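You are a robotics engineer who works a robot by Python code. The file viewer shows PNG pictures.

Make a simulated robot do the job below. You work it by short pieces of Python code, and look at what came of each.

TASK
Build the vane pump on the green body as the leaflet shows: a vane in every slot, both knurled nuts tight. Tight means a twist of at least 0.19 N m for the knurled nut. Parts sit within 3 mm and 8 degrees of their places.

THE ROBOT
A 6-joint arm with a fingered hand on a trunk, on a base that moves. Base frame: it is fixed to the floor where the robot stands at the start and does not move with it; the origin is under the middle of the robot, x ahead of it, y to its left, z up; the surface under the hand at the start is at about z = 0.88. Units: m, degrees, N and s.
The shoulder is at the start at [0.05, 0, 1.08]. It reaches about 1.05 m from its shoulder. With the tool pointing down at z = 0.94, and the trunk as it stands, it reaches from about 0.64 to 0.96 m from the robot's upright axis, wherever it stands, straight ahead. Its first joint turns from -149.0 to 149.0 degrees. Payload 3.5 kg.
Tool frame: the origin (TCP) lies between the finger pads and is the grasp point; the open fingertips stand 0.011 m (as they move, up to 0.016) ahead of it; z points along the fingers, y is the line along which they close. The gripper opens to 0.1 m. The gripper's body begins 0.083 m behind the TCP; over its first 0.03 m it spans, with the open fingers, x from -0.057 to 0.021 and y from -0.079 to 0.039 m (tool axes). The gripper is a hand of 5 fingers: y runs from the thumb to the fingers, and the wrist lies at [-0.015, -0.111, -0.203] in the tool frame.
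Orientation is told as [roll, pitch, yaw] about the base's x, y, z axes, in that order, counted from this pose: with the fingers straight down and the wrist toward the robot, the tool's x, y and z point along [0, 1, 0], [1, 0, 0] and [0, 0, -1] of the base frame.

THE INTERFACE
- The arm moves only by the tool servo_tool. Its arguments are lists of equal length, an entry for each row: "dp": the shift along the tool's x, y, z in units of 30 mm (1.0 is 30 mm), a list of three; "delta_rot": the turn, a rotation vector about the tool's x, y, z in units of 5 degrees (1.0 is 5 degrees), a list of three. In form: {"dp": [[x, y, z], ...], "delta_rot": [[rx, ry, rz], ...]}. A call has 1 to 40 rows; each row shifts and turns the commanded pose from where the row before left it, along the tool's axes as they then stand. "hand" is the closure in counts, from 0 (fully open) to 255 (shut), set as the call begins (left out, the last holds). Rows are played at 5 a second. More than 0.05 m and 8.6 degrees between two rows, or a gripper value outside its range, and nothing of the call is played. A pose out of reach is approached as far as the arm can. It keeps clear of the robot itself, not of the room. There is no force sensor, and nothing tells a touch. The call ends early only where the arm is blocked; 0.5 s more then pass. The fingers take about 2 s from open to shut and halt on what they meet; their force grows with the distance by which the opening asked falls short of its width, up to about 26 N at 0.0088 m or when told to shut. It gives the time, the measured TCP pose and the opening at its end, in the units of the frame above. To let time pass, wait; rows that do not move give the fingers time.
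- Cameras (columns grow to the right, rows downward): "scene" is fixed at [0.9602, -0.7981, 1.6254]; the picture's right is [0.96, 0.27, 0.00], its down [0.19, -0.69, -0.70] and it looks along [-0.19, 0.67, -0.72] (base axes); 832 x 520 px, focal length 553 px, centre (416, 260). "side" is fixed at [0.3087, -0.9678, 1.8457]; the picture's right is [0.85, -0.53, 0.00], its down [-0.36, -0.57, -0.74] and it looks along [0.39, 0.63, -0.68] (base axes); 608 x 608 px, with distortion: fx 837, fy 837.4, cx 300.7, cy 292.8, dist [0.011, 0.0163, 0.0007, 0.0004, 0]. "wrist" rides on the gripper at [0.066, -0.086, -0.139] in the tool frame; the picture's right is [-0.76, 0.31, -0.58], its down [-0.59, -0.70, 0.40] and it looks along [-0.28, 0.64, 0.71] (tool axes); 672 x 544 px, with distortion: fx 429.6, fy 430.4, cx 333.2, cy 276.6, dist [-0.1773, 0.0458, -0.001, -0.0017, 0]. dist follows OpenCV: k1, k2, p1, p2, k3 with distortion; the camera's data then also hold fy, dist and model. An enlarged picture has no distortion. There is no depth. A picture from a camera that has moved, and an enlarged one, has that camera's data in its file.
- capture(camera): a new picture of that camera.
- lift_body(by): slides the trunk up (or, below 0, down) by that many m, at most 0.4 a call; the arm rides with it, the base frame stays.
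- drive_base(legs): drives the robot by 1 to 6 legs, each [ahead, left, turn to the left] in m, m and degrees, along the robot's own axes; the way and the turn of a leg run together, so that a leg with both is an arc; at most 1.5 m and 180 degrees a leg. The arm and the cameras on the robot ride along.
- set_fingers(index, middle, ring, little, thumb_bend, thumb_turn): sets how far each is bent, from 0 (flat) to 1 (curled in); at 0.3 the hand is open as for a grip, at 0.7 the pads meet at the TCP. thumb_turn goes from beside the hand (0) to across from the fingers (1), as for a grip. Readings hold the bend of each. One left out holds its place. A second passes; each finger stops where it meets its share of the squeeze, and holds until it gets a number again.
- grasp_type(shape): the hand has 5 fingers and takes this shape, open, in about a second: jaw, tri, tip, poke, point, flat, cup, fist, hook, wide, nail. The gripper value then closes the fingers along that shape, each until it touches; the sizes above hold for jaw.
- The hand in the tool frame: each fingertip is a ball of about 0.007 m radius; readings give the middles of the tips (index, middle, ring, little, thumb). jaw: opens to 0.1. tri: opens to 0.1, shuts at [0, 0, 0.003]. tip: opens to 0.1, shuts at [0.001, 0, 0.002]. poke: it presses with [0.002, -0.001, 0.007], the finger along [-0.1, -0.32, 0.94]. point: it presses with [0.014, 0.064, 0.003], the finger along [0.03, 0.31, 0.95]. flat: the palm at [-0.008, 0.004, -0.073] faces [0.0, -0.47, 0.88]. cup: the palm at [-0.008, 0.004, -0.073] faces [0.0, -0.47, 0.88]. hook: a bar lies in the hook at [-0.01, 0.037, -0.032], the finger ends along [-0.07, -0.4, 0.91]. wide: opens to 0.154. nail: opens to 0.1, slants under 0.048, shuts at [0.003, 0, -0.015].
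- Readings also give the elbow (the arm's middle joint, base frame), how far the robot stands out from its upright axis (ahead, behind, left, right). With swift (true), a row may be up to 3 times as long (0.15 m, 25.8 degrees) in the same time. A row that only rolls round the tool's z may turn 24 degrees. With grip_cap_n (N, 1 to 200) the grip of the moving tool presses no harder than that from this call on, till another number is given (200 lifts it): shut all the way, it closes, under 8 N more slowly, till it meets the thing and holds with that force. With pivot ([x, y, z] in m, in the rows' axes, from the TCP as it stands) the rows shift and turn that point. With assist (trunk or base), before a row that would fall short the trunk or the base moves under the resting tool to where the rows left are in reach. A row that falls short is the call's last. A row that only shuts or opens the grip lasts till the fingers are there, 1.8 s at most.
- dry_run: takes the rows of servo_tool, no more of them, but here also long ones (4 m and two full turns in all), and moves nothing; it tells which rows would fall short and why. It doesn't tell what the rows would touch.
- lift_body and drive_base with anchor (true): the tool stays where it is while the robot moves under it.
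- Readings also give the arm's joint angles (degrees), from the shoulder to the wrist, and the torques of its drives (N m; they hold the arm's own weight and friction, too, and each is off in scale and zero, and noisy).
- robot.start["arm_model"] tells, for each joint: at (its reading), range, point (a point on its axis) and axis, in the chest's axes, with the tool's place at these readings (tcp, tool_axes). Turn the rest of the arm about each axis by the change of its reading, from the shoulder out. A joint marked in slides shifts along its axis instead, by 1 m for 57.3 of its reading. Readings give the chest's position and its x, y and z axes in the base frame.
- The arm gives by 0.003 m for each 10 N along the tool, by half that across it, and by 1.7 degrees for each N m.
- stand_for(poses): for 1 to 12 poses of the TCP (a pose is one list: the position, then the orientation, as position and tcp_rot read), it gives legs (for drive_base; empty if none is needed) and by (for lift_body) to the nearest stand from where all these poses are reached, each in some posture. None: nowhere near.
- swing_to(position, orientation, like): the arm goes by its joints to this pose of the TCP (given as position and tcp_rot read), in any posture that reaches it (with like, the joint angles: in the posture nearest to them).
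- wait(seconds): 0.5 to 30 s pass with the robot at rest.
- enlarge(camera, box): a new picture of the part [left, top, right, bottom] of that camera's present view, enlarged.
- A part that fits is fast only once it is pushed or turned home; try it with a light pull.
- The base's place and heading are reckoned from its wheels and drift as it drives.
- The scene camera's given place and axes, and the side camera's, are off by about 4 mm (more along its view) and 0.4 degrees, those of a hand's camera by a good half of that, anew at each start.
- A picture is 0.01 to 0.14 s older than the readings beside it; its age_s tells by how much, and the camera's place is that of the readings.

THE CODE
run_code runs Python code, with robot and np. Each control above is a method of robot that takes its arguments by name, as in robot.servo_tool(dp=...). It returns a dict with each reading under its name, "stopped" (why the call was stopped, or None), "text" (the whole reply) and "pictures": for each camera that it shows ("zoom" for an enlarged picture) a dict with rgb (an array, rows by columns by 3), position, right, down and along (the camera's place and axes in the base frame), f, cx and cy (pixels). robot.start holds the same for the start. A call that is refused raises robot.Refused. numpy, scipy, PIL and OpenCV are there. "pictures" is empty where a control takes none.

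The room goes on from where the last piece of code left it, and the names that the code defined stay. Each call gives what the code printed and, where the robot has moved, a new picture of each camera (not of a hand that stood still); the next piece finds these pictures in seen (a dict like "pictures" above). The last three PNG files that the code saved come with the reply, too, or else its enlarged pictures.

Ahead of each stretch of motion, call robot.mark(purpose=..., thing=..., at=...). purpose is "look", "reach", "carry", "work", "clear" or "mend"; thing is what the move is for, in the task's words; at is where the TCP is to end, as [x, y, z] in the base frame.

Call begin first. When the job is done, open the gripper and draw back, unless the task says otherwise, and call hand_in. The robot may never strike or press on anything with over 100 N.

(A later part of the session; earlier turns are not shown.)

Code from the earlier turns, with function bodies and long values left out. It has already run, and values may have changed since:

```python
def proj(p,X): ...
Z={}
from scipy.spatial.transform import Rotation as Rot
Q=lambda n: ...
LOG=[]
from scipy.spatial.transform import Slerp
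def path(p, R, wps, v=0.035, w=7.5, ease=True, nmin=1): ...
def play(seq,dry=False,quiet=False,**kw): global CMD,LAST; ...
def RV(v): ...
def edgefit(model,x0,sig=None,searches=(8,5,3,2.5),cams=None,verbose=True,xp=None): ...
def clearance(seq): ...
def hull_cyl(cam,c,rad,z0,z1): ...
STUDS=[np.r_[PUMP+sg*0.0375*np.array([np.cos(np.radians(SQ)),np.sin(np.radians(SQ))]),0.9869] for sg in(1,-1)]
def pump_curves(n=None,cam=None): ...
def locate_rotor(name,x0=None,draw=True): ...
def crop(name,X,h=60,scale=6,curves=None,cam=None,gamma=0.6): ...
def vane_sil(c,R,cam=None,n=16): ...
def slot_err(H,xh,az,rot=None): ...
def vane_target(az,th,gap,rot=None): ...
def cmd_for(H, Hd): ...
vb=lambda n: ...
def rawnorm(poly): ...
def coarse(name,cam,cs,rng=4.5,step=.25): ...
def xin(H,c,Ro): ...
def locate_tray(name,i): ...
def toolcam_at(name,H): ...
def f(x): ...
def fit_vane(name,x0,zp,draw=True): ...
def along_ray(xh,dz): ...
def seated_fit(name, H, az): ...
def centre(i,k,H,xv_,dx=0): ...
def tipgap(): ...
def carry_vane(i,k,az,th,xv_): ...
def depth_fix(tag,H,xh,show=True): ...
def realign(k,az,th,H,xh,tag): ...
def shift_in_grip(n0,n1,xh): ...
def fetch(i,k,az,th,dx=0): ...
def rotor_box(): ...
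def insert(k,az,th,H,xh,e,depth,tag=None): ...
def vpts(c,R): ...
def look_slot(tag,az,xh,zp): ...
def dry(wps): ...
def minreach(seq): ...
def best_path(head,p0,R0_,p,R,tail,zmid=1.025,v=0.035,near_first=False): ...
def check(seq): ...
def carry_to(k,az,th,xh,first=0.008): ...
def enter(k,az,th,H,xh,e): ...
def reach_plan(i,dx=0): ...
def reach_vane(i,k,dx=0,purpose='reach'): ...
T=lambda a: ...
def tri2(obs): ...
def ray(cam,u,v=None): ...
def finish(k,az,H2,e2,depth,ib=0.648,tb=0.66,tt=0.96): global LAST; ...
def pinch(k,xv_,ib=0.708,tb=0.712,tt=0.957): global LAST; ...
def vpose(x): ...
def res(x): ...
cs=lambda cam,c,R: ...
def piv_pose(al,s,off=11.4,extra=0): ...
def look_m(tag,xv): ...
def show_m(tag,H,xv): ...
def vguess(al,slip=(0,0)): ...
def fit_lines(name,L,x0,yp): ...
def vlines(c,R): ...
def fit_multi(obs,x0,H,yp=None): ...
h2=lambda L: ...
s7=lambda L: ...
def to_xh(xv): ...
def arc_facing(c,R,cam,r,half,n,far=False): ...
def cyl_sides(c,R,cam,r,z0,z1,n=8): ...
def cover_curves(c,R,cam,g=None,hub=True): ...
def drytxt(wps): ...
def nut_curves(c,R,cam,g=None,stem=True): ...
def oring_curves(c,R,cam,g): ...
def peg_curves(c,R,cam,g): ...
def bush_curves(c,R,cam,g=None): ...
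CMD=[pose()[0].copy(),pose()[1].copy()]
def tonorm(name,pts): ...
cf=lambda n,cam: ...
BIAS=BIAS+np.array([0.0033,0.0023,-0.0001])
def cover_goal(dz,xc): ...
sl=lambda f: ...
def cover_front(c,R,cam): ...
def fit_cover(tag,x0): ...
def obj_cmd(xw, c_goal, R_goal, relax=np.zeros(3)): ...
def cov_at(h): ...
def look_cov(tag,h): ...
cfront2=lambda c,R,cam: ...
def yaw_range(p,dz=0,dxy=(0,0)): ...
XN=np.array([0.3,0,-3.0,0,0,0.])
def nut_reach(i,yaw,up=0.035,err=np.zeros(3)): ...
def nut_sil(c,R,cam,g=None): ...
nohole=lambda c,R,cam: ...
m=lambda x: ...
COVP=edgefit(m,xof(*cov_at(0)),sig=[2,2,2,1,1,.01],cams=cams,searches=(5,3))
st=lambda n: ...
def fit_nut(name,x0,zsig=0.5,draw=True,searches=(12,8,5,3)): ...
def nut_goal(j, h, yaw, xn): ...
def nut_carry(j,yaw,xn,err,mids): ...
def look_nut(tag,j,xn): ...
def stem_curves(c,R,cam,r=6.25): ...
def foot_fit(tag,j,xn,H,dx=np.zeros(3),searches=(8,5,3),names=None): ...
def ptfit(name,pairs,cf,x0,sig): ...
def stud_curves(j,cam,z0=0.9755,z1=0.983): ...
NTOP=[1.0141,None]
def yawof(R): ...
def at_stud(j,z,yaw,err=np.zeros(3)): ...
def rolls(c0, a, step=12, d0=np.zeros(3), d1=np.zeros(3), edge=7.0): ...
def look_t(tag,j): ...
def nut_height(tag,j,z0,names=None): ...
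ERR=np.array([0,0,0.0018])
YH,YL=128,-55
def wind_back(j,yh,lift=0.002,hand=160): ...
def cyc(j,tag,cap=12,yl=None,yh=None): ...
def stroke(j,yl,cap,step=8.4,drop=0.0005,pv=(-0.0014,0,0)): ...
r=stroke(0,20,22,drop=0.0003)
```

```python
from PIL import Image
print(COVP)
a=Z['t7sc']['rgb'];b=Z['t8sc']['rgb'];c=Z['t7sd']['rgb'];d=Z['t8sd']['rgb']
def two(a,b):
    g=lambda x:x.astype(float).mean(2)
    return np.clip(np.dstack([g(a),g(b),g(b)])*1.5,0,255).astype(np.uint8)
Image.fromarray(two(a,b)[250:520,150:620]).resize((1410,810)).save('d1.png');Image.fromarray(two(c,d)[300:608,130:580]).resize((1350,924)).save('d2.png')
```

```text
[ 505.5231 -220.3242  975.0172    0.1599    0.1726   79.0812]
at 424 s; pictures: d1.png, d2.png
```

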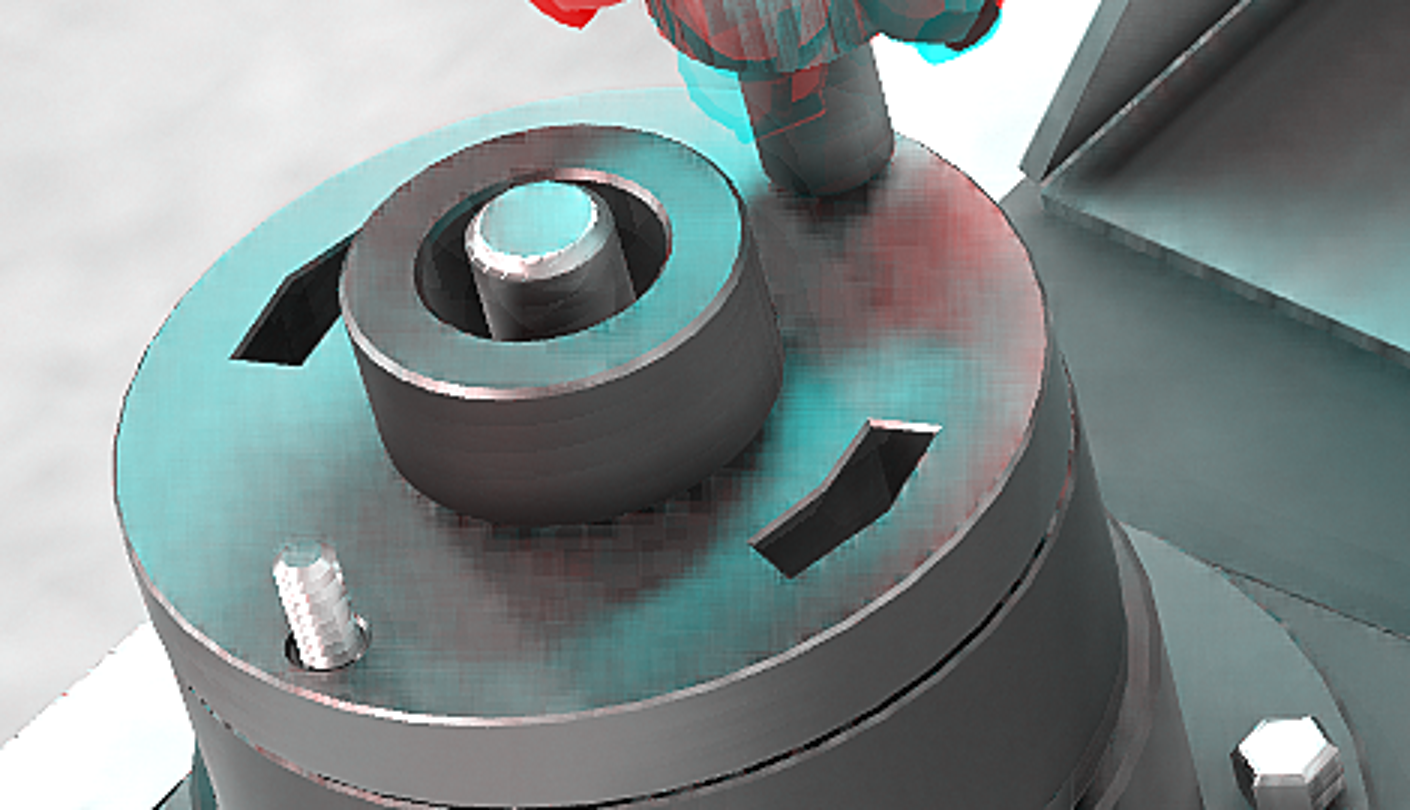

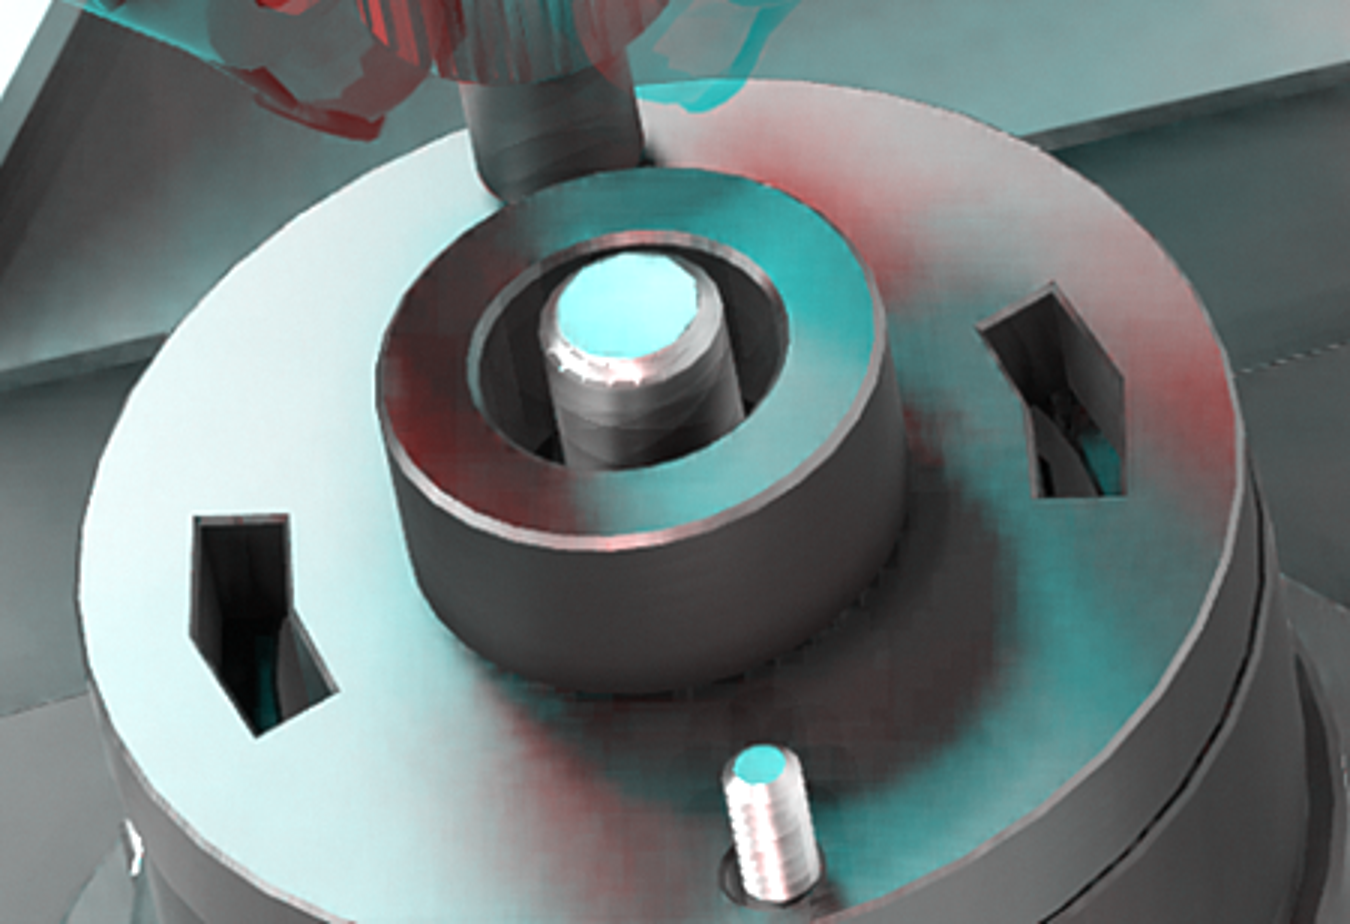

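```python
r=stroke(0,-12,22,drop=0.0001);look_t('t9',0);NTOP[0]=nut_height('t9',0,NTOP[0]-0.0001);print(r['joint angles'])
if abs(r['joint torques'][6])<0.4:
    r=stroke(0,-45,22,drop=0.0001);look_t('t10',0);NTOP[0]=nut_height('t10',0,NTOP[0]-0.0001);print(r['joint angles'])
```

```text
t 425.7 pos [ 0.5154 -0.1707  1.0067] rot [0.5, 0.2, -12.3] err mm [1.2 0.7 1.9] deg [ 0.38 -0.02 -0.03] w 0.0143 stop None
[[0.0092, 0.0124, 0.0035], [-0.0104, 0.0139, 0.0042]] [0.0021, -0.0174, 0.0021] [-0.28, 19.22, -1.51, 1.74, -0.78, 0.53, 0.04]
foot over the cover -0.83 mm
[-72.3, 93.8, 0.0, 7.5, -36.5, -88.8, 82.9]
t 427.4 pos [ 0.5174 -0.1694  1.0074] rot [0.3, 0.1, -45.8] err mm [2.5 2.4 2.7] deg [ 0.13 -0.25 -0.52] w 0.0131 stop None
[[0.0079, 0.0122, 0.0031], [-0.0108, 0.0137, 0.0036]] [-0.0009, -0.0172, 0.0029] [-1.86, 17.91, -1.25, -0.82, 0.21, -0.88, -0.13]
foot over the cover -1.30 mm
[-72.1, 93.5, 0.0, 11.3, -34.5, -108.3, 110.2]
at 427 s; pictures: scene, wrist, side, 781_zoom.png, 782_zoom.png, 783_zoom.png
```

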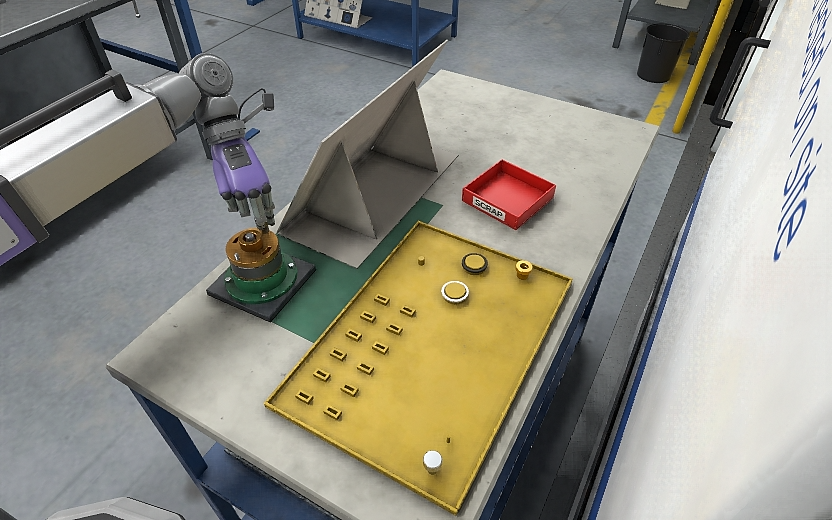

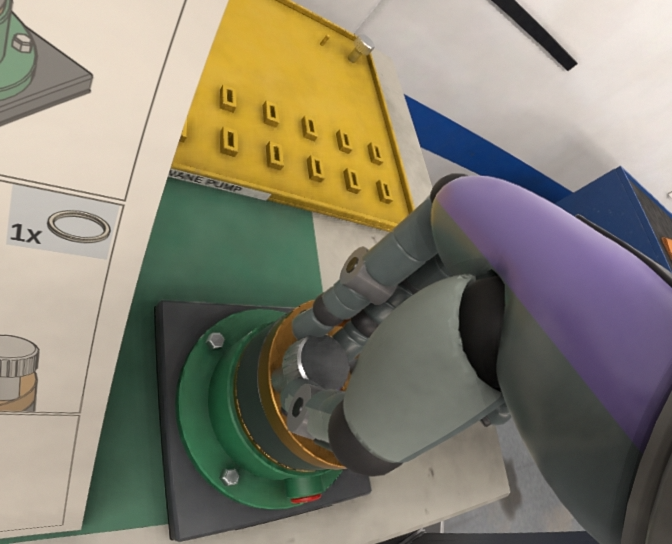

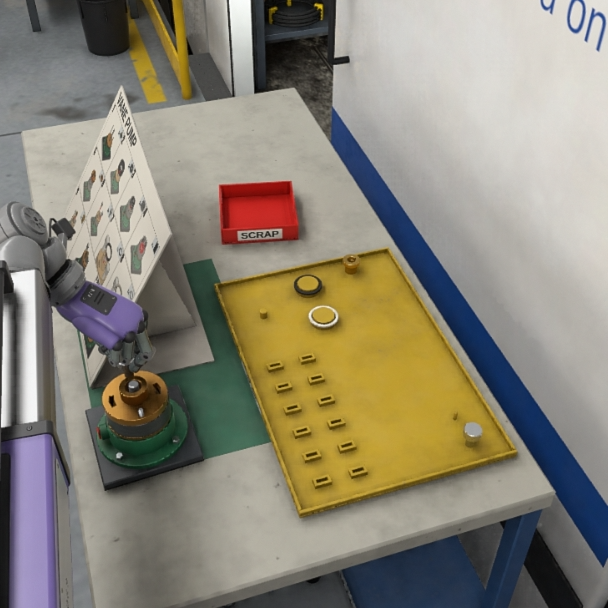

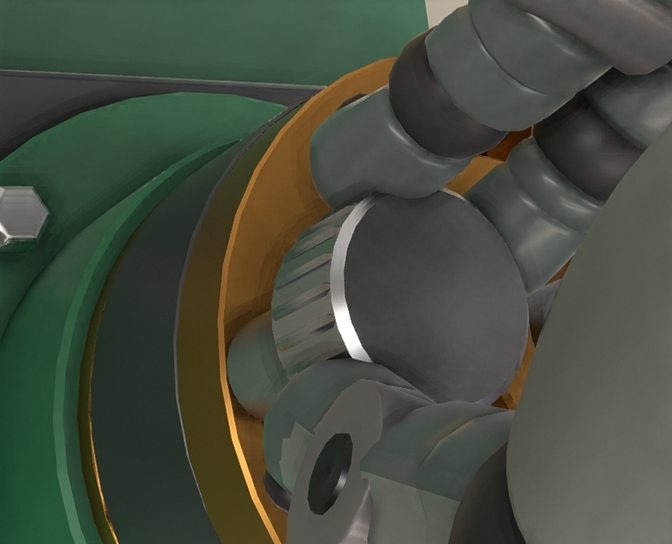

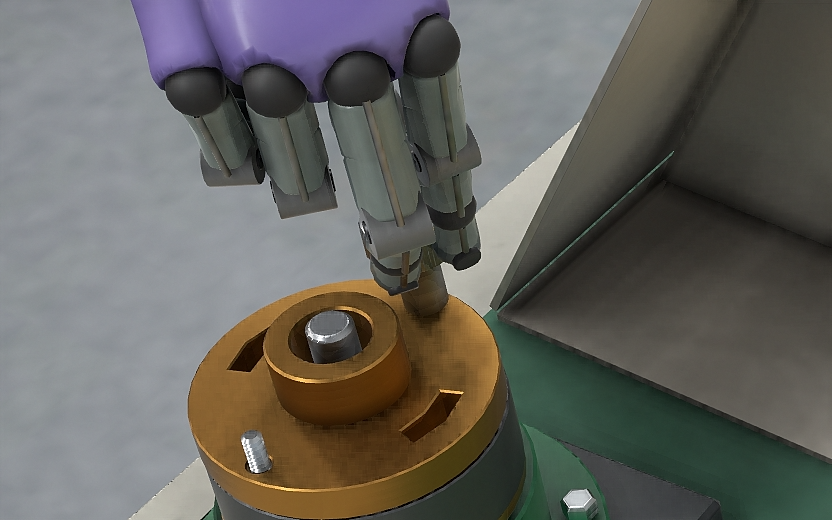

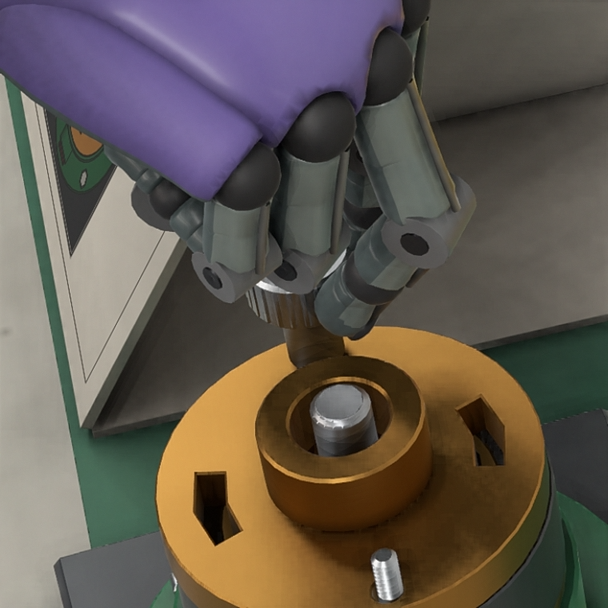

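```python
tags=['t5','t6','t7','t8','t9','t10']
rows=[np.hstack([Z[t+'sd']['rgb'][270:380,235:365] for t in tags]),np.hstack([Z[t+'sc']['rgb'][230:340,360:490] for t in tags])]
im=np.vstack(rows).astype(float);im=255*(im/255)**0.6
Image.fromarray(im.astype(np.uint8)).resize((1950,550),Image.BICUBIC).save('d1.png')
for t in ['t3','t4']+tags:
    n=t+'sd';cam=Q(n)
    def cf(z):
        c=np.r_[STUDS[0][:2],z*1e-3];a=arc_facing(c-[0,0,0.0134],np.eye(3),cam,12.6,60,40);u=proj(cam,a);return a[(u[:,0]>262)&(u[:,0]<312)][:12] if False else a[idx]
    a=arc_facing(np.r_[STUDS[0][:2],0.997],np.eye(3),cam,12.6,60,40);u=proj(cam,a);idx=np.where((u[:,0]>268)&(u[:,0]<315))[0]
    x=edgefit(lambda x:[(n,cf(x[0]))],[1010.2+{'t3':2.1,'t4':1.8,'t5':1.3,'t6':.8,'t7':.4}.get(t,0)],sig=[2],cams={n:cam},searches=(4,3),verbose=False);print(t,x-1010.2)
```

```text
t3 [2.9115]
t4 [2.5707]
t5 [2.0431]
t6 [1.6273]
t7 [1.1382]
t8 [0.7943]
t9 [0.764]
t10 [0.6838]
at 427 s; pictures: d1.png
```

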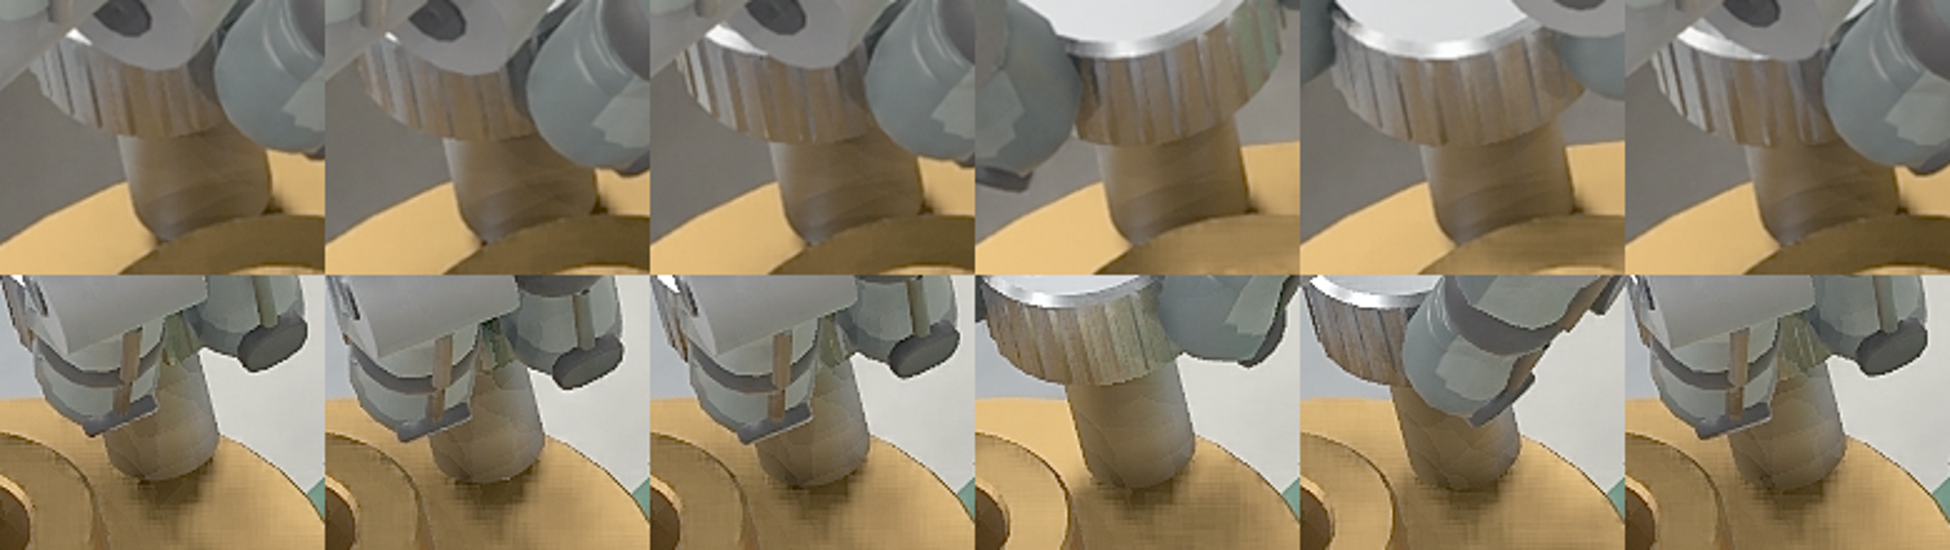

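```python
def nut_h2(tag,j,h0,cols=(268,315)):
    n=tag+'sd';cam=Q(n)
    a=arc_facing(np.r_[STUDS[j][:2],0.997],np.eye(3),cam,12.6,60,40);u=proj(cam,a);idx=np.where((u[:,0]>cols[0])&(u[:,0]<cols[1]))[0]
    cf=lambda z:arc_facing(np.r_[STUDS[j][:2],z*1e-3-0.0134],np.eye(3),cam,12.6,60,40)[idx]
    x=edgefit(lambda x:[(n,cf(x[0]))],[1010.2+h0],sig=[2],cams={n:cam},searches=(4,3),verbose=False);print(tag,'head edge %.2f'%(x[0]-1010.2));return x[0]-1010.2
NTOP[0]=1.0100
robot.mark(purpose='work',thing='knurled nut',at=[float(v) for v in np.r_[STUDS[0][:2],NTOP[0]-0.003]])
r=wind_back(0,YH);print('back',r['position'],r['tcp_rot'],r['joint torques'],r['stopped'])
r=stroke(0,20,22,drop=0.0003);look_t('t11',0);h=nut_h2('t11',0,0.4)
if r['joint torques'][6]<0.25:
    r=stroke(0,-45,22,drop=0.0002);look_t('t12',0);h=nut_h2('t12',0,h-0.15)
```

```text
back [0.5125, -0.1713, 1.0089] [-0.1, -0.3, 127.7] [0.53, 16.69, -0.92, 0.77, 1.08, 0.2, 0.0] None
t 435.3 pos [ 0.5149 -0.1688  1.0061] rot [0.5, -0.2, 19.7] err mm [1.4 2.7 1.8] deg [ 0.39 -0.13 -0.02] w 0.0133 stop None
[[0.0089, 0.0115, 0.0028], [-0.0087, 0.0153, 0.0039]] [-0.0007, -0.017, 0.0018] [1.17, 16.81, -0.61, -2.67, -1.19, -0.31, -0.09]
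t11 head edge 0.46
t 437.6 pos [ 0.5172 -0.1696  1.0073] rot [0.9, 0.1, -45.5] err mm [2.3 2.2 3.2] deg [ 0.55 -0.68 -0.23] w 0.0135 stop None
[[0.0091, 0.0111, 0.0028], [-0.0074, 0.016, 0.0037]] [-0.0006, -0.0176, 0.0022] [-2.11, 18.96, -1.37, -3.78, -0.03, -1.67, -0.12]
t12 head edge 0.21
at 438 s; pictures: scene, wrist, side, 794_zoom.png, 795_zoom.png, 796_zoom.png
```

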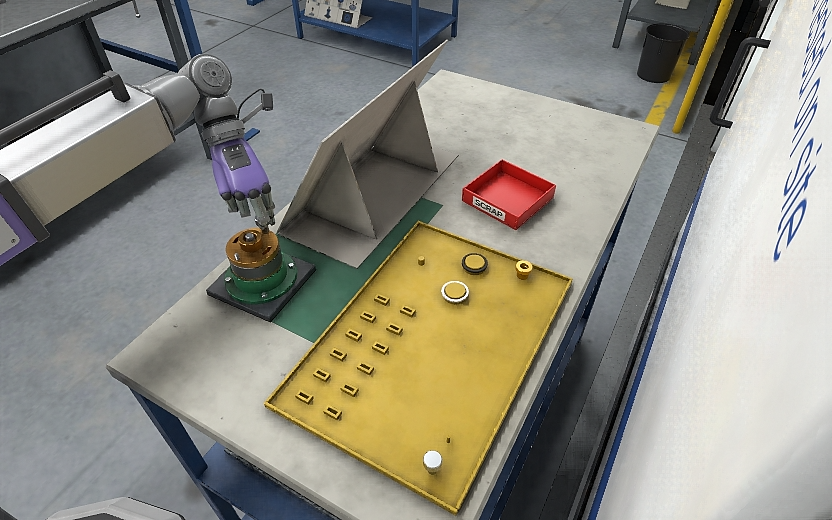

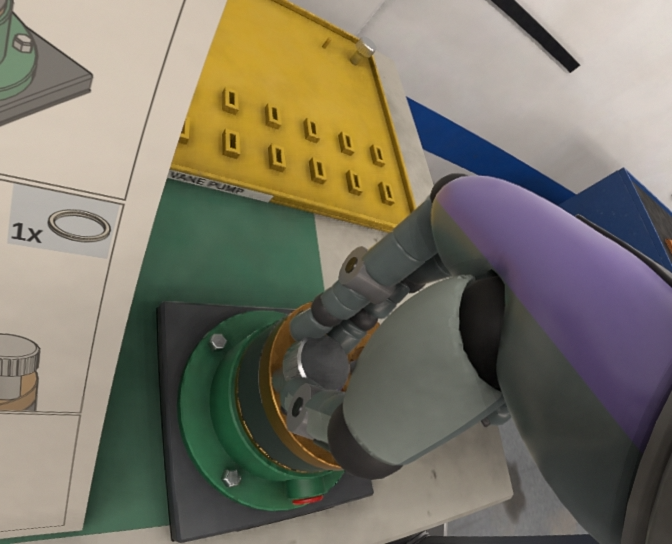

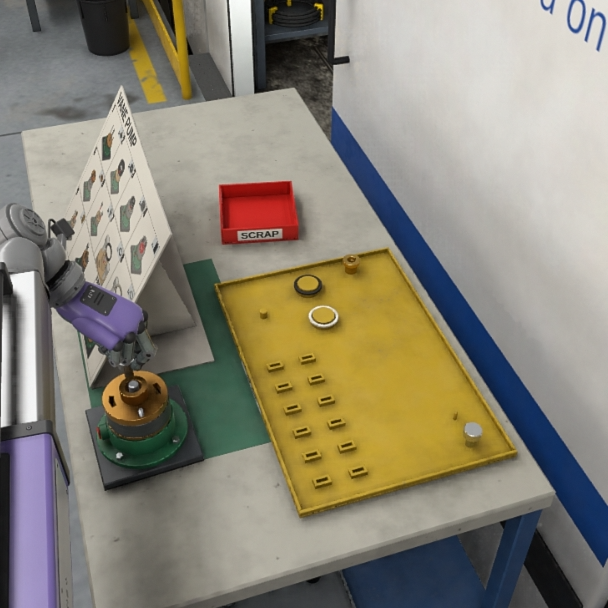

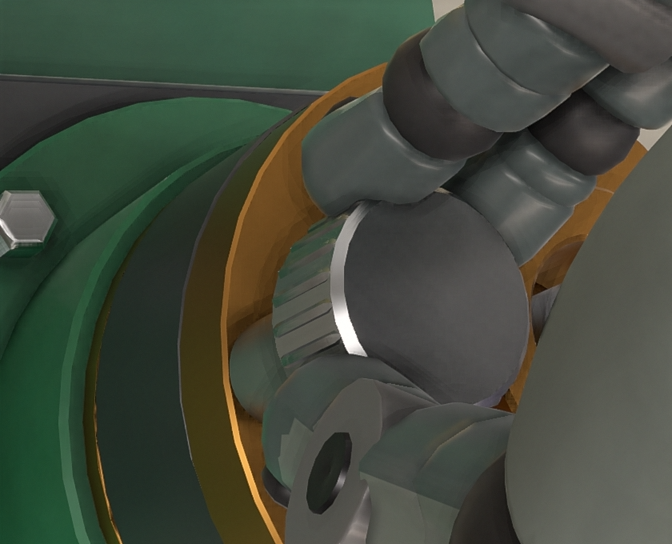

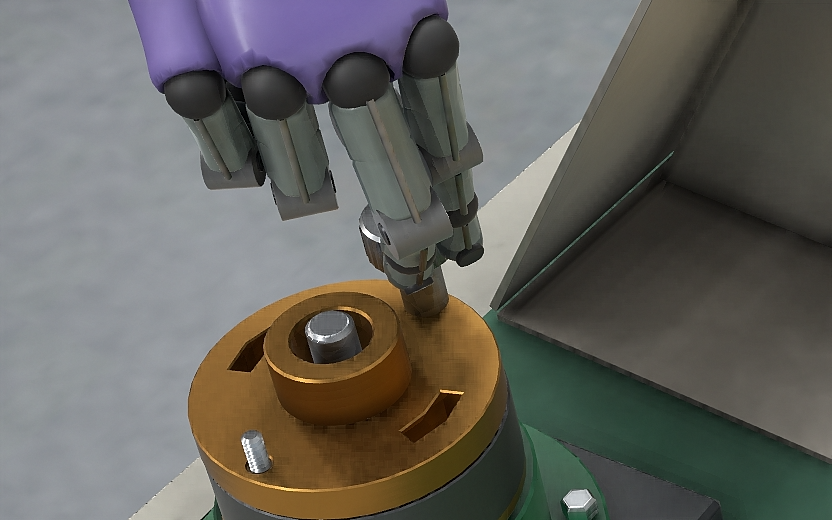

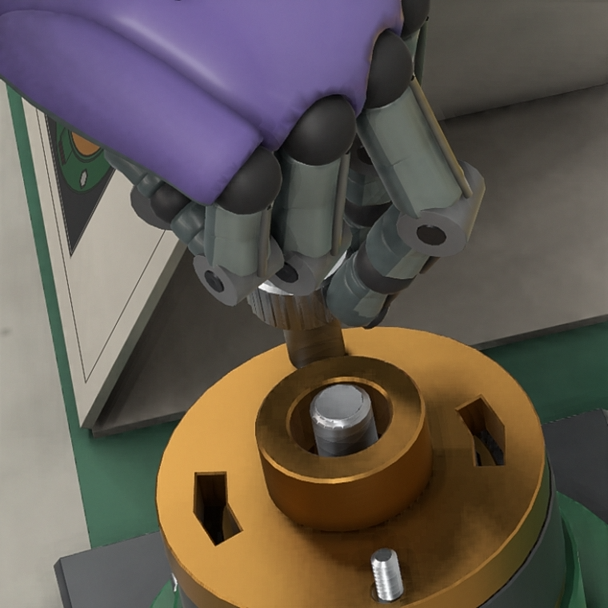

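```python
NTOP[0]=1.0088
robot.mark(purpose='work',thing='knurled nut',at=[float(v) for v in np.r_[STUDS[0][:2],NTOP[0]-0.003]])
r=wind_back(0,YH);print('back',r['position'],r['tcp_rot'],r['joint torques'],r['stopped'])
r=stroke(0,20,22,drop=0.0002);look_t('t13',0);h=nut_h2('t13',0,0.0)
if r['joint torques'][6]<0.2:
    r=stroke(0,-45,22,drop=0.0001);look_t('t14',0);h=nut_h2('t14',0,h-0.15)
```

```text
back [0.5128, -0.1707, 1.006] [-0.1, -0.5, 127.4] [0.25, 16.88, -1.78, 0.9, 0.94, 0.18, 0.01] None
t 446.1 pos [ 0.5137 -0.1663  1.0067] rot [0.6, -0.1, 19.8] err mm [0.2 5.2 3.5] deg [ 0.45 -0.    0.08] w 0.0104 stop None
[[0.0092, 0.0081, 0.0017], [-0.0073, 0.0158, 0.0039]] [-0.0037, -0.0168, 0.0026] [2.63, 16.48, -1.22, -2.73, -1.58, -0.44, -0.04]
t13 head edge 0.10
t 448.6 pos [ 0.5227 -0.1705  1.0098] rot [0.8, -0.1, -45.6] err mm [7.8 1.3 6.7] deg [ 0.34 -0.75 -0.32] w 0.0025 stop None
[[0.0082, 0.0077, 0.0024], [-0.0074, 0.0114, 0.006]] [0.0118, 0.0009, -0.0022] [-9.77, 13.76, -1.28, -3.58, 3.37, -1.76, -0.53]
t14 head edge 0.05
at 449 s; pictures: scene, wrist, side, 807_zoom.png, 808_zoom.png, 809_zoom.png
```

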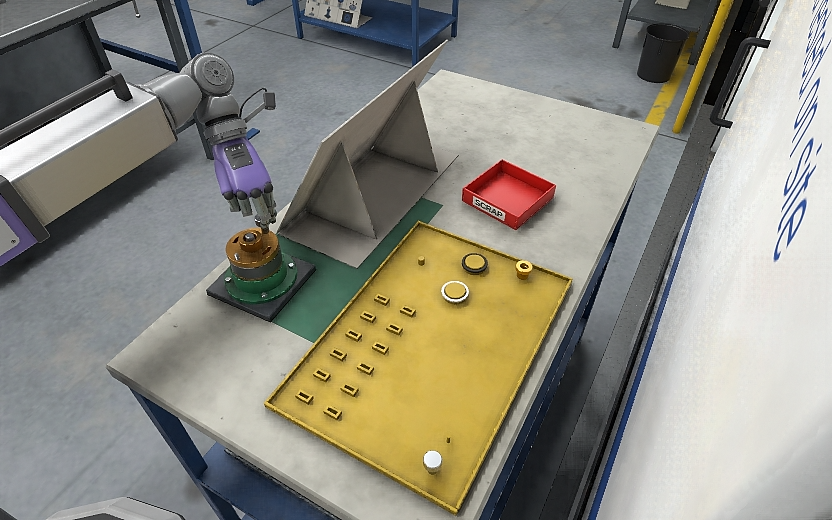

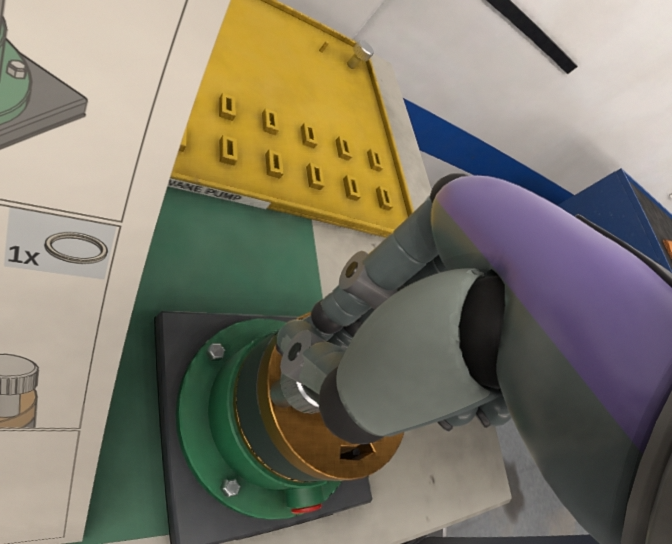

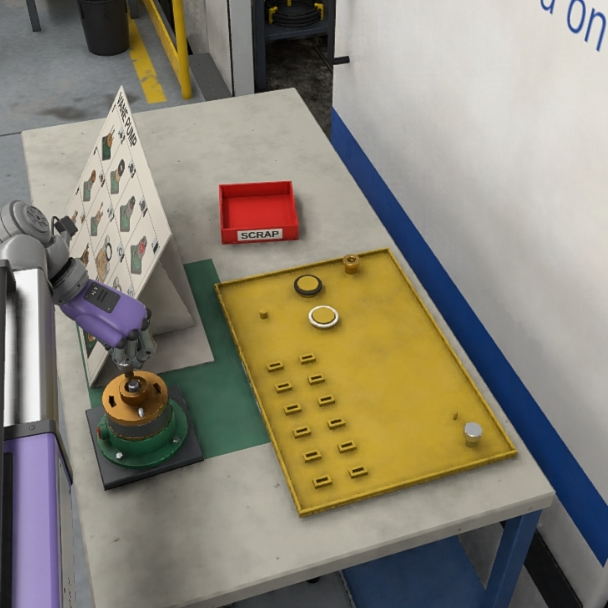

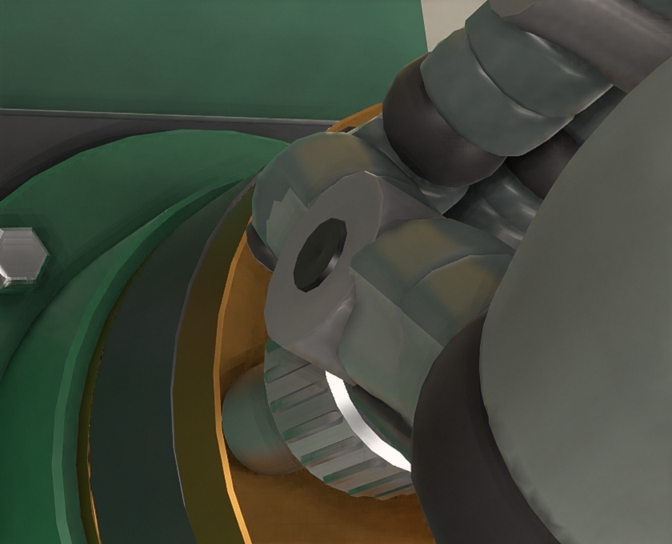

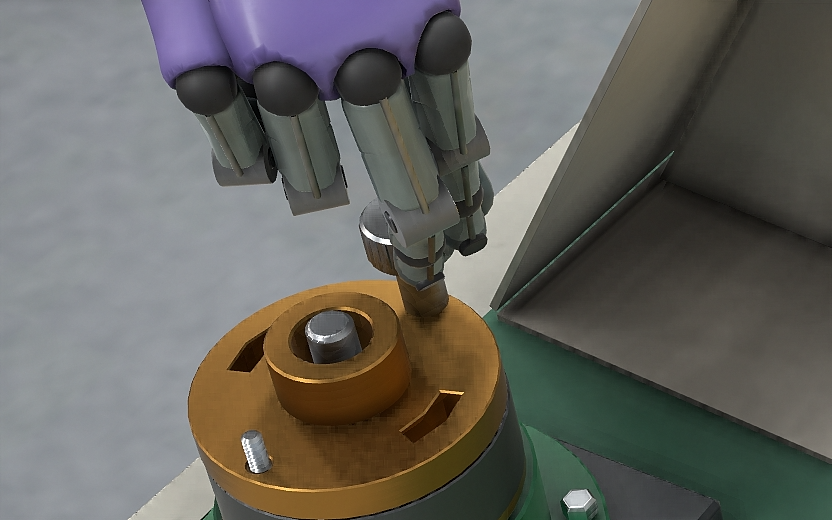

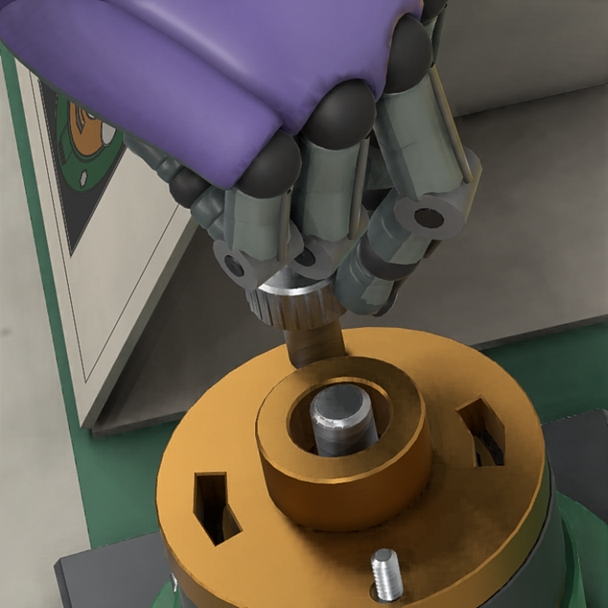

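```python
AM=robot.start['arm_model'];print(AM)
print(len(LOG));print(LOG[-1][2].keys())
```

```text
{'at': [-3.79, 118.88, 0.0, 10.5, -2.3, -81.94, 3.35], 'range': [[-147.0, 147.0], [38.0, 138.0], [0.0, 0.0], [0.0, 19.0], [-164.0, 164.0], [-115.0, 115.0], [-172.0, 172.0]], 'point': [[0.0492, -0.0007, -0.1296], [0.0491, -0.0008, 0.0004], [0.3635, 0.0199, 0.1745], [0.541, 0.0316, 0.2728], [0.541, 0.0316, 0.2728], [0.6283, 0.0374, 0.3212], [0.6675, 0.0374, 0.2694]], 'axis': [[0.0008, 0.0008, -1.0], [0.0662, -0.9978, -0.0007], [0.0, 0.0, 0.0], [0.8733, 0.0576, 0.4838], [0.8733, 0.0576, 0.4838], [0.0467, -0.9983, 0.0345], [0.6026, 0.0006, -0.7981]], 'slides': [False, False, False, True, False, False, False], 'tcp': [0.7397, 0.0525, 0.1184], 'tool_axes': [[0.0, 1.0, 0.0008], [1.0, 0.0, 0.0009], [0.0009, 0.0008, -1.0]]}
152
dict_keys(['stopped', 'text', 'time_s', 'position', 'tcp_rot', 'grip_width', 'shape', 'bend', 'fingertips', 'joint angles', 'joint torques', 'elbow', "joints allow a turn about the tool's z of", 'trunk travel left (down, up)', 'robot x, y, heading', 'stands out', 'chest position', 'chest axes'])
at 449 s; pictures: none, as the robot has not moved
```

```python
def fk(q):
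    R=np.eye(3);t=np.zeros(3);ax=[];pt=[];fr=[]
    for i in range(7):
        a=R@np.array(AM['axis'][i]);p=R@np.array(AM['point'][i])+t;d=np.radians(q[i]-AM['at'][i]);ax.append(a);pt.append(p)
        if AM['slides'][i]: t=t+a*d
        elif i!=2:
            Q_=Rot.from_rotvec(a/np.linalg.norm(a)*d).as_matrix();R=Q_@R;t=Q_@(t-p)+p
        fr.append((R.copy(),t.copy()))
    return np.array(ax),np.array(pt),R@np.array(AM['tcp'])+t,R@np.array(AM['tool_axes']).T,fr
JJ=[0,1,3,4,5,6]
def jac(q):
    ax,pt,p,Rt,fr=fk(q);J=[]
    for i in JJ: J.append(np.r_[Rt.T@ax[i],0,0,0] if AM['slides'][i] else np.r_[Rt.T@np.cross(ax[i],p-pt[i]),Rt.T@ax[i]])
    return np.array(J)
def gfeat(q,i):
    ax,pt,p,Rt,fr=fk(q);g=np.array([0,0,1.])
    if AM['slides'][i]: return np.array([1,ax[i]@g])
    f=[1]+[np.cross(ax[i],Rt[:,k])@g for k in range(3)]+[np.cross(ax[i],p-pt[i])@g]
    if i==1: f.append(np.cross(ax[i],ax[3])@g)
    if i==4: f.append(np.cross(ax[i],ax[6])@g)
    return np.array(f)
free=[k for k,(c,R,r) in enumerate(LOG) if np.linalg.norm(np.array(r['position'])-c-BIAS*(k>95))<0.0035 and not (k>=LOG.__len__()-27 and r['grip_width']<0.025)]
print(len(free))
GC={}
for i in JJ:
    A=np.array([gfeat(LOG[k][2]['joint angles'],i) for k in free]);b=np.array([LOG[k][2]['joint torques'][i] for k in free]);w=np.ones(len(b))
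    for it in range(8):
        c=np.linalg.solve(A.T@(A*w[:,None])+1e-4*np.eye(A.shape[1]),A.T@(b*w));e=b-A@c;s=1.5*np.median(abs(e));w=1/(1+(e/(2*s))**2)
    GC[i]=(c,s);print(i,np.round(c,2),'sd %.3f'%s)
def wrench(r):
    q=r['joint angles'];e=np.array([r['joint torques'][i]-gfeat(q,i)@GC[i][0] for i in JJ]);s=np.array([GC[i][1] for i in JJ]);J=jac(q)
    P=np.diag(np.array([15,15,15,.1,.1,.5])**2);K=P@J.T@np.linalg.inv(J@P@J.T+np.diag(s**2));x=K@e;C=P-K@J@P
    return x,np.sqrt(np.diag(C))
for k in range(len(LOG)-30,len(LOG)):
    r=LOG[k][2];x,s=wrench(r);print(k,r['time_s'],r['tcp_rot'][2],r['grip_width'],np.round(x[:3],1),np.round(x[3:],2),'sd',round(s[5],2))
```

```text
112
0 [-0.06  2.21  1.66  0.53 11.59] sd 0.457
1 [ 37.56  -0.11  -1.75  -3.04  27.01 -37.47] sd 0.569
3 [-0.6  26.95] sd 0.421
4 [0.1  0.01 0.37 0.72 0.23 0.8 ] sd 0.112
5 [0.07 0.07 0.76 0.8  0.24] sd 0.090
6 [-0.07  0.15  0.04 -0.03  0.  ] sd 0.060
122 348.7 21.6 0.0042 [-0.2  1.   6. ] [-0.03  0.08 -0.1 ] sd 0.08
123 349.6 21.4 0.0041 [-0.3 -0.8 -1.5] [-0.01 -0.02  0.03] sd 0.08
124 350.9 21.4 0.0042 [-0.3 -1.4  0.3] [-0.03 -0.01  0.02] sd 0.08
125 351.8 21.4 0.0043 [ 1.  -1.3  2.8] [-0.02 -0.01  0.01] sd 0.08
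126 353.5 21.4 0.0383 [-0.1  0.1  0.4] [0.01 0.05 0.01] sd 0.08
127 357.0 127.6 0.0383 [ 0.3 -0.1 -0.6] [ 0.05 -0.04  0.07] sd 0.08
128 358.3 127.5 0.0191 [-0.4 -0.1 -0.9] [-0.04 -0.03 -0.02] sd 0.08
129 362.1 -58.3 0.0157 [-5.7  7.9  1.4] [ 0.02 -0.06  0.16] sd 0.08
130 366.1 127.5 0.0394 [ 0.5 -0.6 -0.5] [-0.04 -0.04  0.01] sd 0.08
131 370.5 -55.5 0.015 [-9.   2.8 -3.1] [ 0.01 -0.08 -0.01] sd 0.08
132 374.7 127.7 0.0375 [ 0.4  0.6 -0.2] [ 0.09 -0.    0.  ] sd 0.08
133 378.9 -45.7 0.0171 [-5.4  0.9 -0.9] [ 0.03 -0.09  0.09] sd 0.08
134 383.0 127.7 0.0385 [0.1 0.2 0.8] [-0.03  0.01 -0.03] sd 0.08
135 387.2 -45.3 0.0156 [-7.4  0.3 -2.7] [ 0.03 -0.07  0.16] sd 0.08
136 391.3 127.5 0.0379 [-0.   0.2  0.1] [-0.05  0.07  0.04] sd 0.08
137 395.8 -44.9 0.0172 [-8.3  2.5 -1.9] [ 0.01 -0.03  0.02] sd 0.08
138 399.9 127.5 0.0394 [0.3 0.5 0.6] [ 0.01 -0.02  0.04] sd 0.08
139 405.7 -45.7 0.0185 [-2.1  3.9 -0.9] [ 0.02 -0.03  0.04] sd 0.08
140 409.7 127.6 0.0385 [0.5 0.  0.4] [-0.04 -0.06  0.  ] sd 0.08
141 415.6 -45.9 0.0187 [-3.4 -0.5 -0.7] [-0.09 -0.06  0.1 ] sd 0.08
142 419.8 127.3 0.0373 [ 0.7 -0.4  0.3] [-0.04 -0.02  0.1 ] sd 0.08
143 423.9 19.2 0.014 [ 3.4 -2.7 -0.6] [ 0.03 -0.05  0.04] sd 0.08
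144 425.7 -12.3 0.0143 [ 0.6 -0.7 -2.7] [ 0.05  0.05 -0.06] sd 0.08
145 427.4 -45.8 0.0131 [-3.7 -2.5 -0. ] [ 0.03 -0.09  0.1 ] sd 0.08
146 431.4 127.7 0.0385 [ 0.2 -0.3 -0.1] [-0.08 -0.02  0.  ] sd 0.08
147 435.3 19.7 0.0133 [-4.4 -1.5 -2. ] [-0.01 -0.05  0.09] sd 0.08
148 437.6 -45.5 0.0135 [-6.7 -1.8 -2.8] [ 0.   -0.06  0.16] sd 0.08
149 441.6 127.4 0.0395 [ 0.1 -0.3  0. ] [-0.02 -0.01 -0.  ] sd 0.08
150 446.1 19.8 0.0104 [-5.7  0.1 -1.5] [-0.02 -0.05  0.18] sd 0.08
151 448.6 -45.6 0.0025 [-11.8 -13.    5.5] [ 0.02 -0.12  0.18] sd 0.08
at 449 s; pictures: none, as the robot has not moved
```

```python
for k in range(4):
    r=robot.capture(camera='wrist');print(r.get('time_s'),r.get('joint torques'),r.get('fingertips'))
for k in range(4):
    r=robot.wait(seconds=0.5);print(r.get('time_s'),r.get('joint torques'),r.get('fingertips'))
for k in range(128,152):
    r=LOG[k][2];f=np.array(r['fingertips'])*1e3;print(k,r['tcp_rot'][2],f[0],f[1],f[4],np.round(wrench(r)[0][:3],1))
```

```text
None None None
None None None
None None None
None None None
449.1 [-10.14, 13.73, -1.49, -2.49, 3.43, -1.56, -0.49] [[0.0082, 0.0077, 0.0024], [-0.0074, 0.0114, 0.006], [-0.0234, -0.0204, -0.0551], [-0.032, -0.0174, -0.0633], [0.0118, 0.0009, -0.0022]]
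449.6 [-10.21, 13.8, -1.03, -3.04, 3.44, -1.44, -0.47] [[0.0082, 0.0077, 0.0024], [-0.0074, 0.0114, 0.006], [-0.0234, -0.0204, -0.0551], [-0.032, -0.0174, -0.0633], [0.0118, 0.0009, -0.0022]]
450.1 [-10.21, 13.91, -1.32, -3.36, 3.38, -1.43, -0.46] [[0.0082, 0.0077, 0.0024], [-0.0074, 0.0114, 0.006], [-0.0234, -0.0204, -0.0551], [-0.032, -0.0174, -0.0633], [0.0118, 0.0009, -0.0022]]
450.6 [-10.02, 13.95, -0.87, -2.96, 3.39, -1.48, -0.45] [[0.0082, 0.0077, 0.0024], [-0.0074, 0.0114, 0.006], [-0.0234, -0.0204, -0.0551], [-0.032, -0.0174, -0.0633], [0.0118, 0.0009, -0.0022]]
128 127.5 [ 9.2 15.3  3.4] [-8.8 17.2  3.1] [  0.2 -16.5   2.8] [-0.4 -0.1 -0.9]
129 -58.3 [ 8.4 12.7  2.8] [-8.9 15.4  3.4] [ -1.  -19.2   2.8] [-5.7  7.9  1.4]
130 127.5 [ 9.4 26.   4.1] [-8.6 25.6  3.6] [ -0.2 -26.7   2.6] [ 0.5 -0.6 -0.5]
131 -55.5 [ 9.4 13.3  3. ] [-9.4 15.1  4.6] [  0.7 -18.2   3.4] [-9.   2.8 -3.1]
132 127.7 [ 8.9 26.   4.1] [-8.8 26.3  3.6] [  0.1 -27.7   2.8] [ 0.4  0.6 -0.2]
133 -45.7 [ 9.5 14.3  4.3] [-9.  13.9  3.1] [  0.6 -18.1   2.1] [-5.4  0.9 -0.9]
134 127.7 [ 8.6 25.   4. ] [-8.9 24.5  4.1] [  0.4 -27.    2.9] [0.1 0.2 0.8]
135 -45.3 [ 9.2 12.4  3.3] [-9.6 15.4  4.4] [  0.7 -18.1   1.8] [-7.4  0.3 -2.7]
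136 127.5 [ 9.4 26.2  4.3] [-9.2 26.4  2.9] [  0.1 -28.    2.9] [-0.   0.2  0.1]
137 -44.9 [ 9.7 13.   4. ] [-8.6 16.4  3. ] [  0.2 -16.5   3.6] [-8.3  2.5 -1.9]
138 127.5 [ 8.2 26.   4.4] [-9.5 25.9  4.3] [  0.1 -26.5   2.5] [0.3 0.5 0.6]
139 -45.7 [ 7.7 15.8  3.2] [-9.2 15.   3. ] [ -0.1 -16.9   2.5] [-2.1  3.9 -0.9]
140 127.6 [ 8.8 25.1  3.6] [-7.8 26.3  3.2] [ -0.2 -26.9   2.2] [0.5 0.  0.4]
141 -45.9 [ 9.1 12.8  3.3] [-9.7 14.9  4.1] [ -0.4 -18.    2.1] [-3.4 -0.5 -0.7]
142 127.3 [ 8.  24.6  4.2] [-9.3 26.2  4.2] [ -0.1 -25.9   3. ] [ 0.7 -0.4  0.3]
143 19.2 [ 8.9 12.2  2.7] [-7.3 15.9  3.8] [ -1.5 -17.7   1.7] [ 3.4 -2.7 -0.6]
144 -12.3 [ 9.2 12.4  3.5] [-10.4  13.9   4.2] [  2.1 -17.4   2.1] [ 0.6 -0.7 -2.7]
145 -45.8 [ 7.9 12.2  3.1] [-10.8  13.7   3.6] [ -0.9 -17.2   2.9] [-3.7 -2.5 -0. ]
146 127.7 [ 8.9 25.2  3.9] [-8.1 25.6  4.5] [  0.  -27.4   2.8] [ 0.2 -0.3 -0.1]
147 19.7 [ 8.9 11.5  2.8] [-8.7 15.3  3.9] [ -0.7 -17.    1.8] [-4.4 -1.5 -2. ]
148 -45.5 [ 9.1 11.1  2.8] [-7.4 16.   3.7] [ -0.6 -17.6   2.2] [-6.7 -1.8 -2.8]
149 127.4 [ 8.8 26.1  3.7] [-8.6 26.   2.7] [  0.2 -27.5   3.2] [ 0.1 -0.3  0. ]
150 19.8 [9.2 8.1 1.7] [-7.3 15.8  3.9] [ -3.7 -16.8   2.6] [-5.7  0.1 -1.5]
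151 -45.6 [8.2 7.7 2.4] [-7.4 11.4  6. ] [11.8  0.9 -2.2] [-11.8 -13.    5.5]
at 451 s; pictures: scene, wrist, side
```

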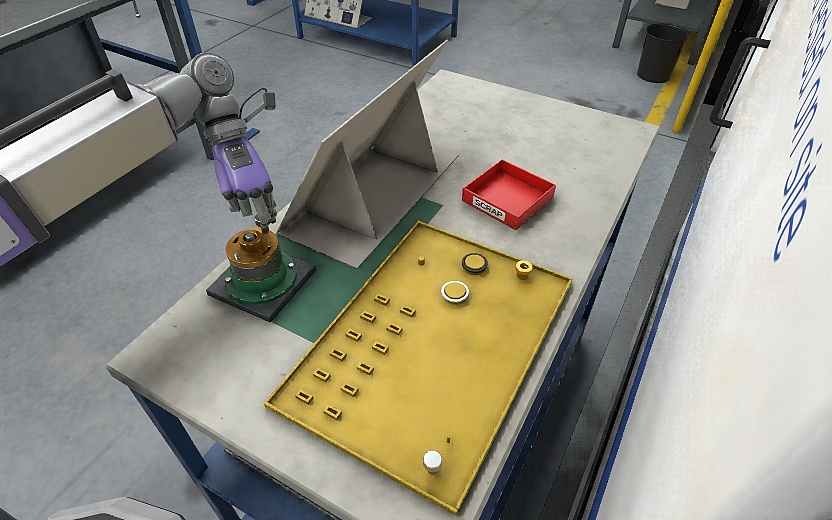

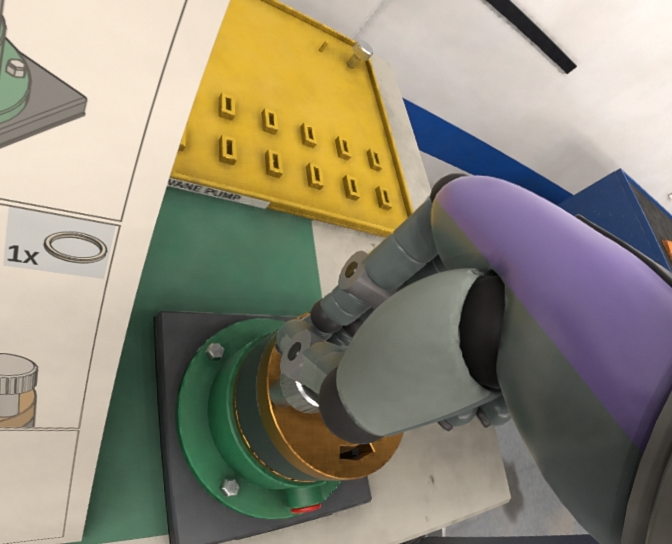

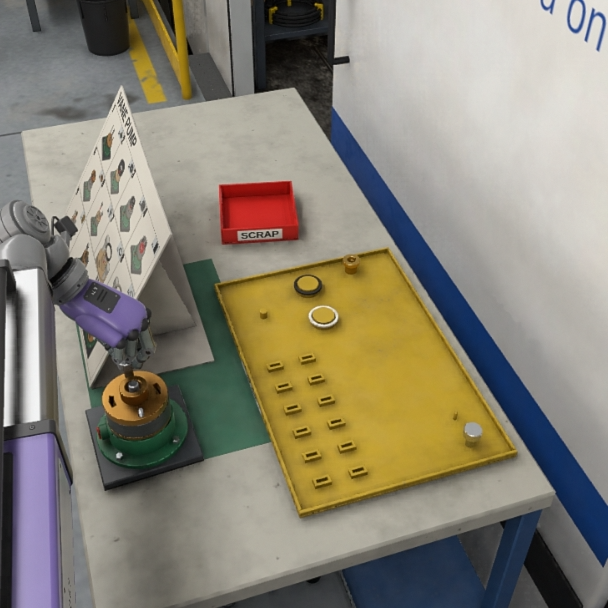

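```python
def avgw(n=5):
    rs=[robot.wait(seconds=0.5) for k in range(n)];r=dict(rs[-1]);r['joint torques']=np.mean([x['joint torques'] for x in rs],0);x,s=wrench(r)
    print('yaw',r['tcp_rot'][2],'tq',np.round(r['joint torques'],2),'F',np.round(x[:3],1),'M',np.round(x[3:],2));return r
NTOP[0]=1.0100
tgt=at_stud(0,NTOP[0]-0.0045,48,ERR)
robot.mark(purpose='mend',thing='knurled nut',at=[float(v) for v in np.r_[STUDS[0][:2],NTOP[0]-0.0045]])
c0=(CMD[0]+[0,0,0.008],CMD[1])
seq=[(CMD[0]+[0.001,0,0.004],CMD[1]),c0,c0]+path(c0[0],c0[1],[(tgt[0]+[0,0,0.006],Slerp([0,1],Rot.from_matrix([c0[1],tgt[1]]))([.7]).as_matrix()[0]),tgt],v=0.01,w=8.3);seq+=[seq[-1]]
check(seq);print(clearance(seq));r=play(seq,hand=160);look_t('u0',0);r0=avgw(4);nut_h2('u0',0,0.05)
print(XN)
```

```text
(np.float64(0.020887422172916552), (15, 5))
t 454.2 pos [ 0.5114 -0.1725  1.0051] rot [0.0, 0.0, 47.6] err mm [-1.4  1.2  2. ] deg [-0.15 -0.11 -0.12] w 0.039 stop None
yaw 47.5 tq [-0.07 15.46 -1.39  1.64 -0.1   0.86 -0.02] F [0.1 0.3 0.7] M [-0.01  0.01 -0.06]
u0 head edge 0.34
[ 0.3  0.  -3.   0.   0.   0. ]
at 456 s; pictures: scene, wrist, side, 822_zoom.png, 823_zoom.png, 824_zoom.png
```

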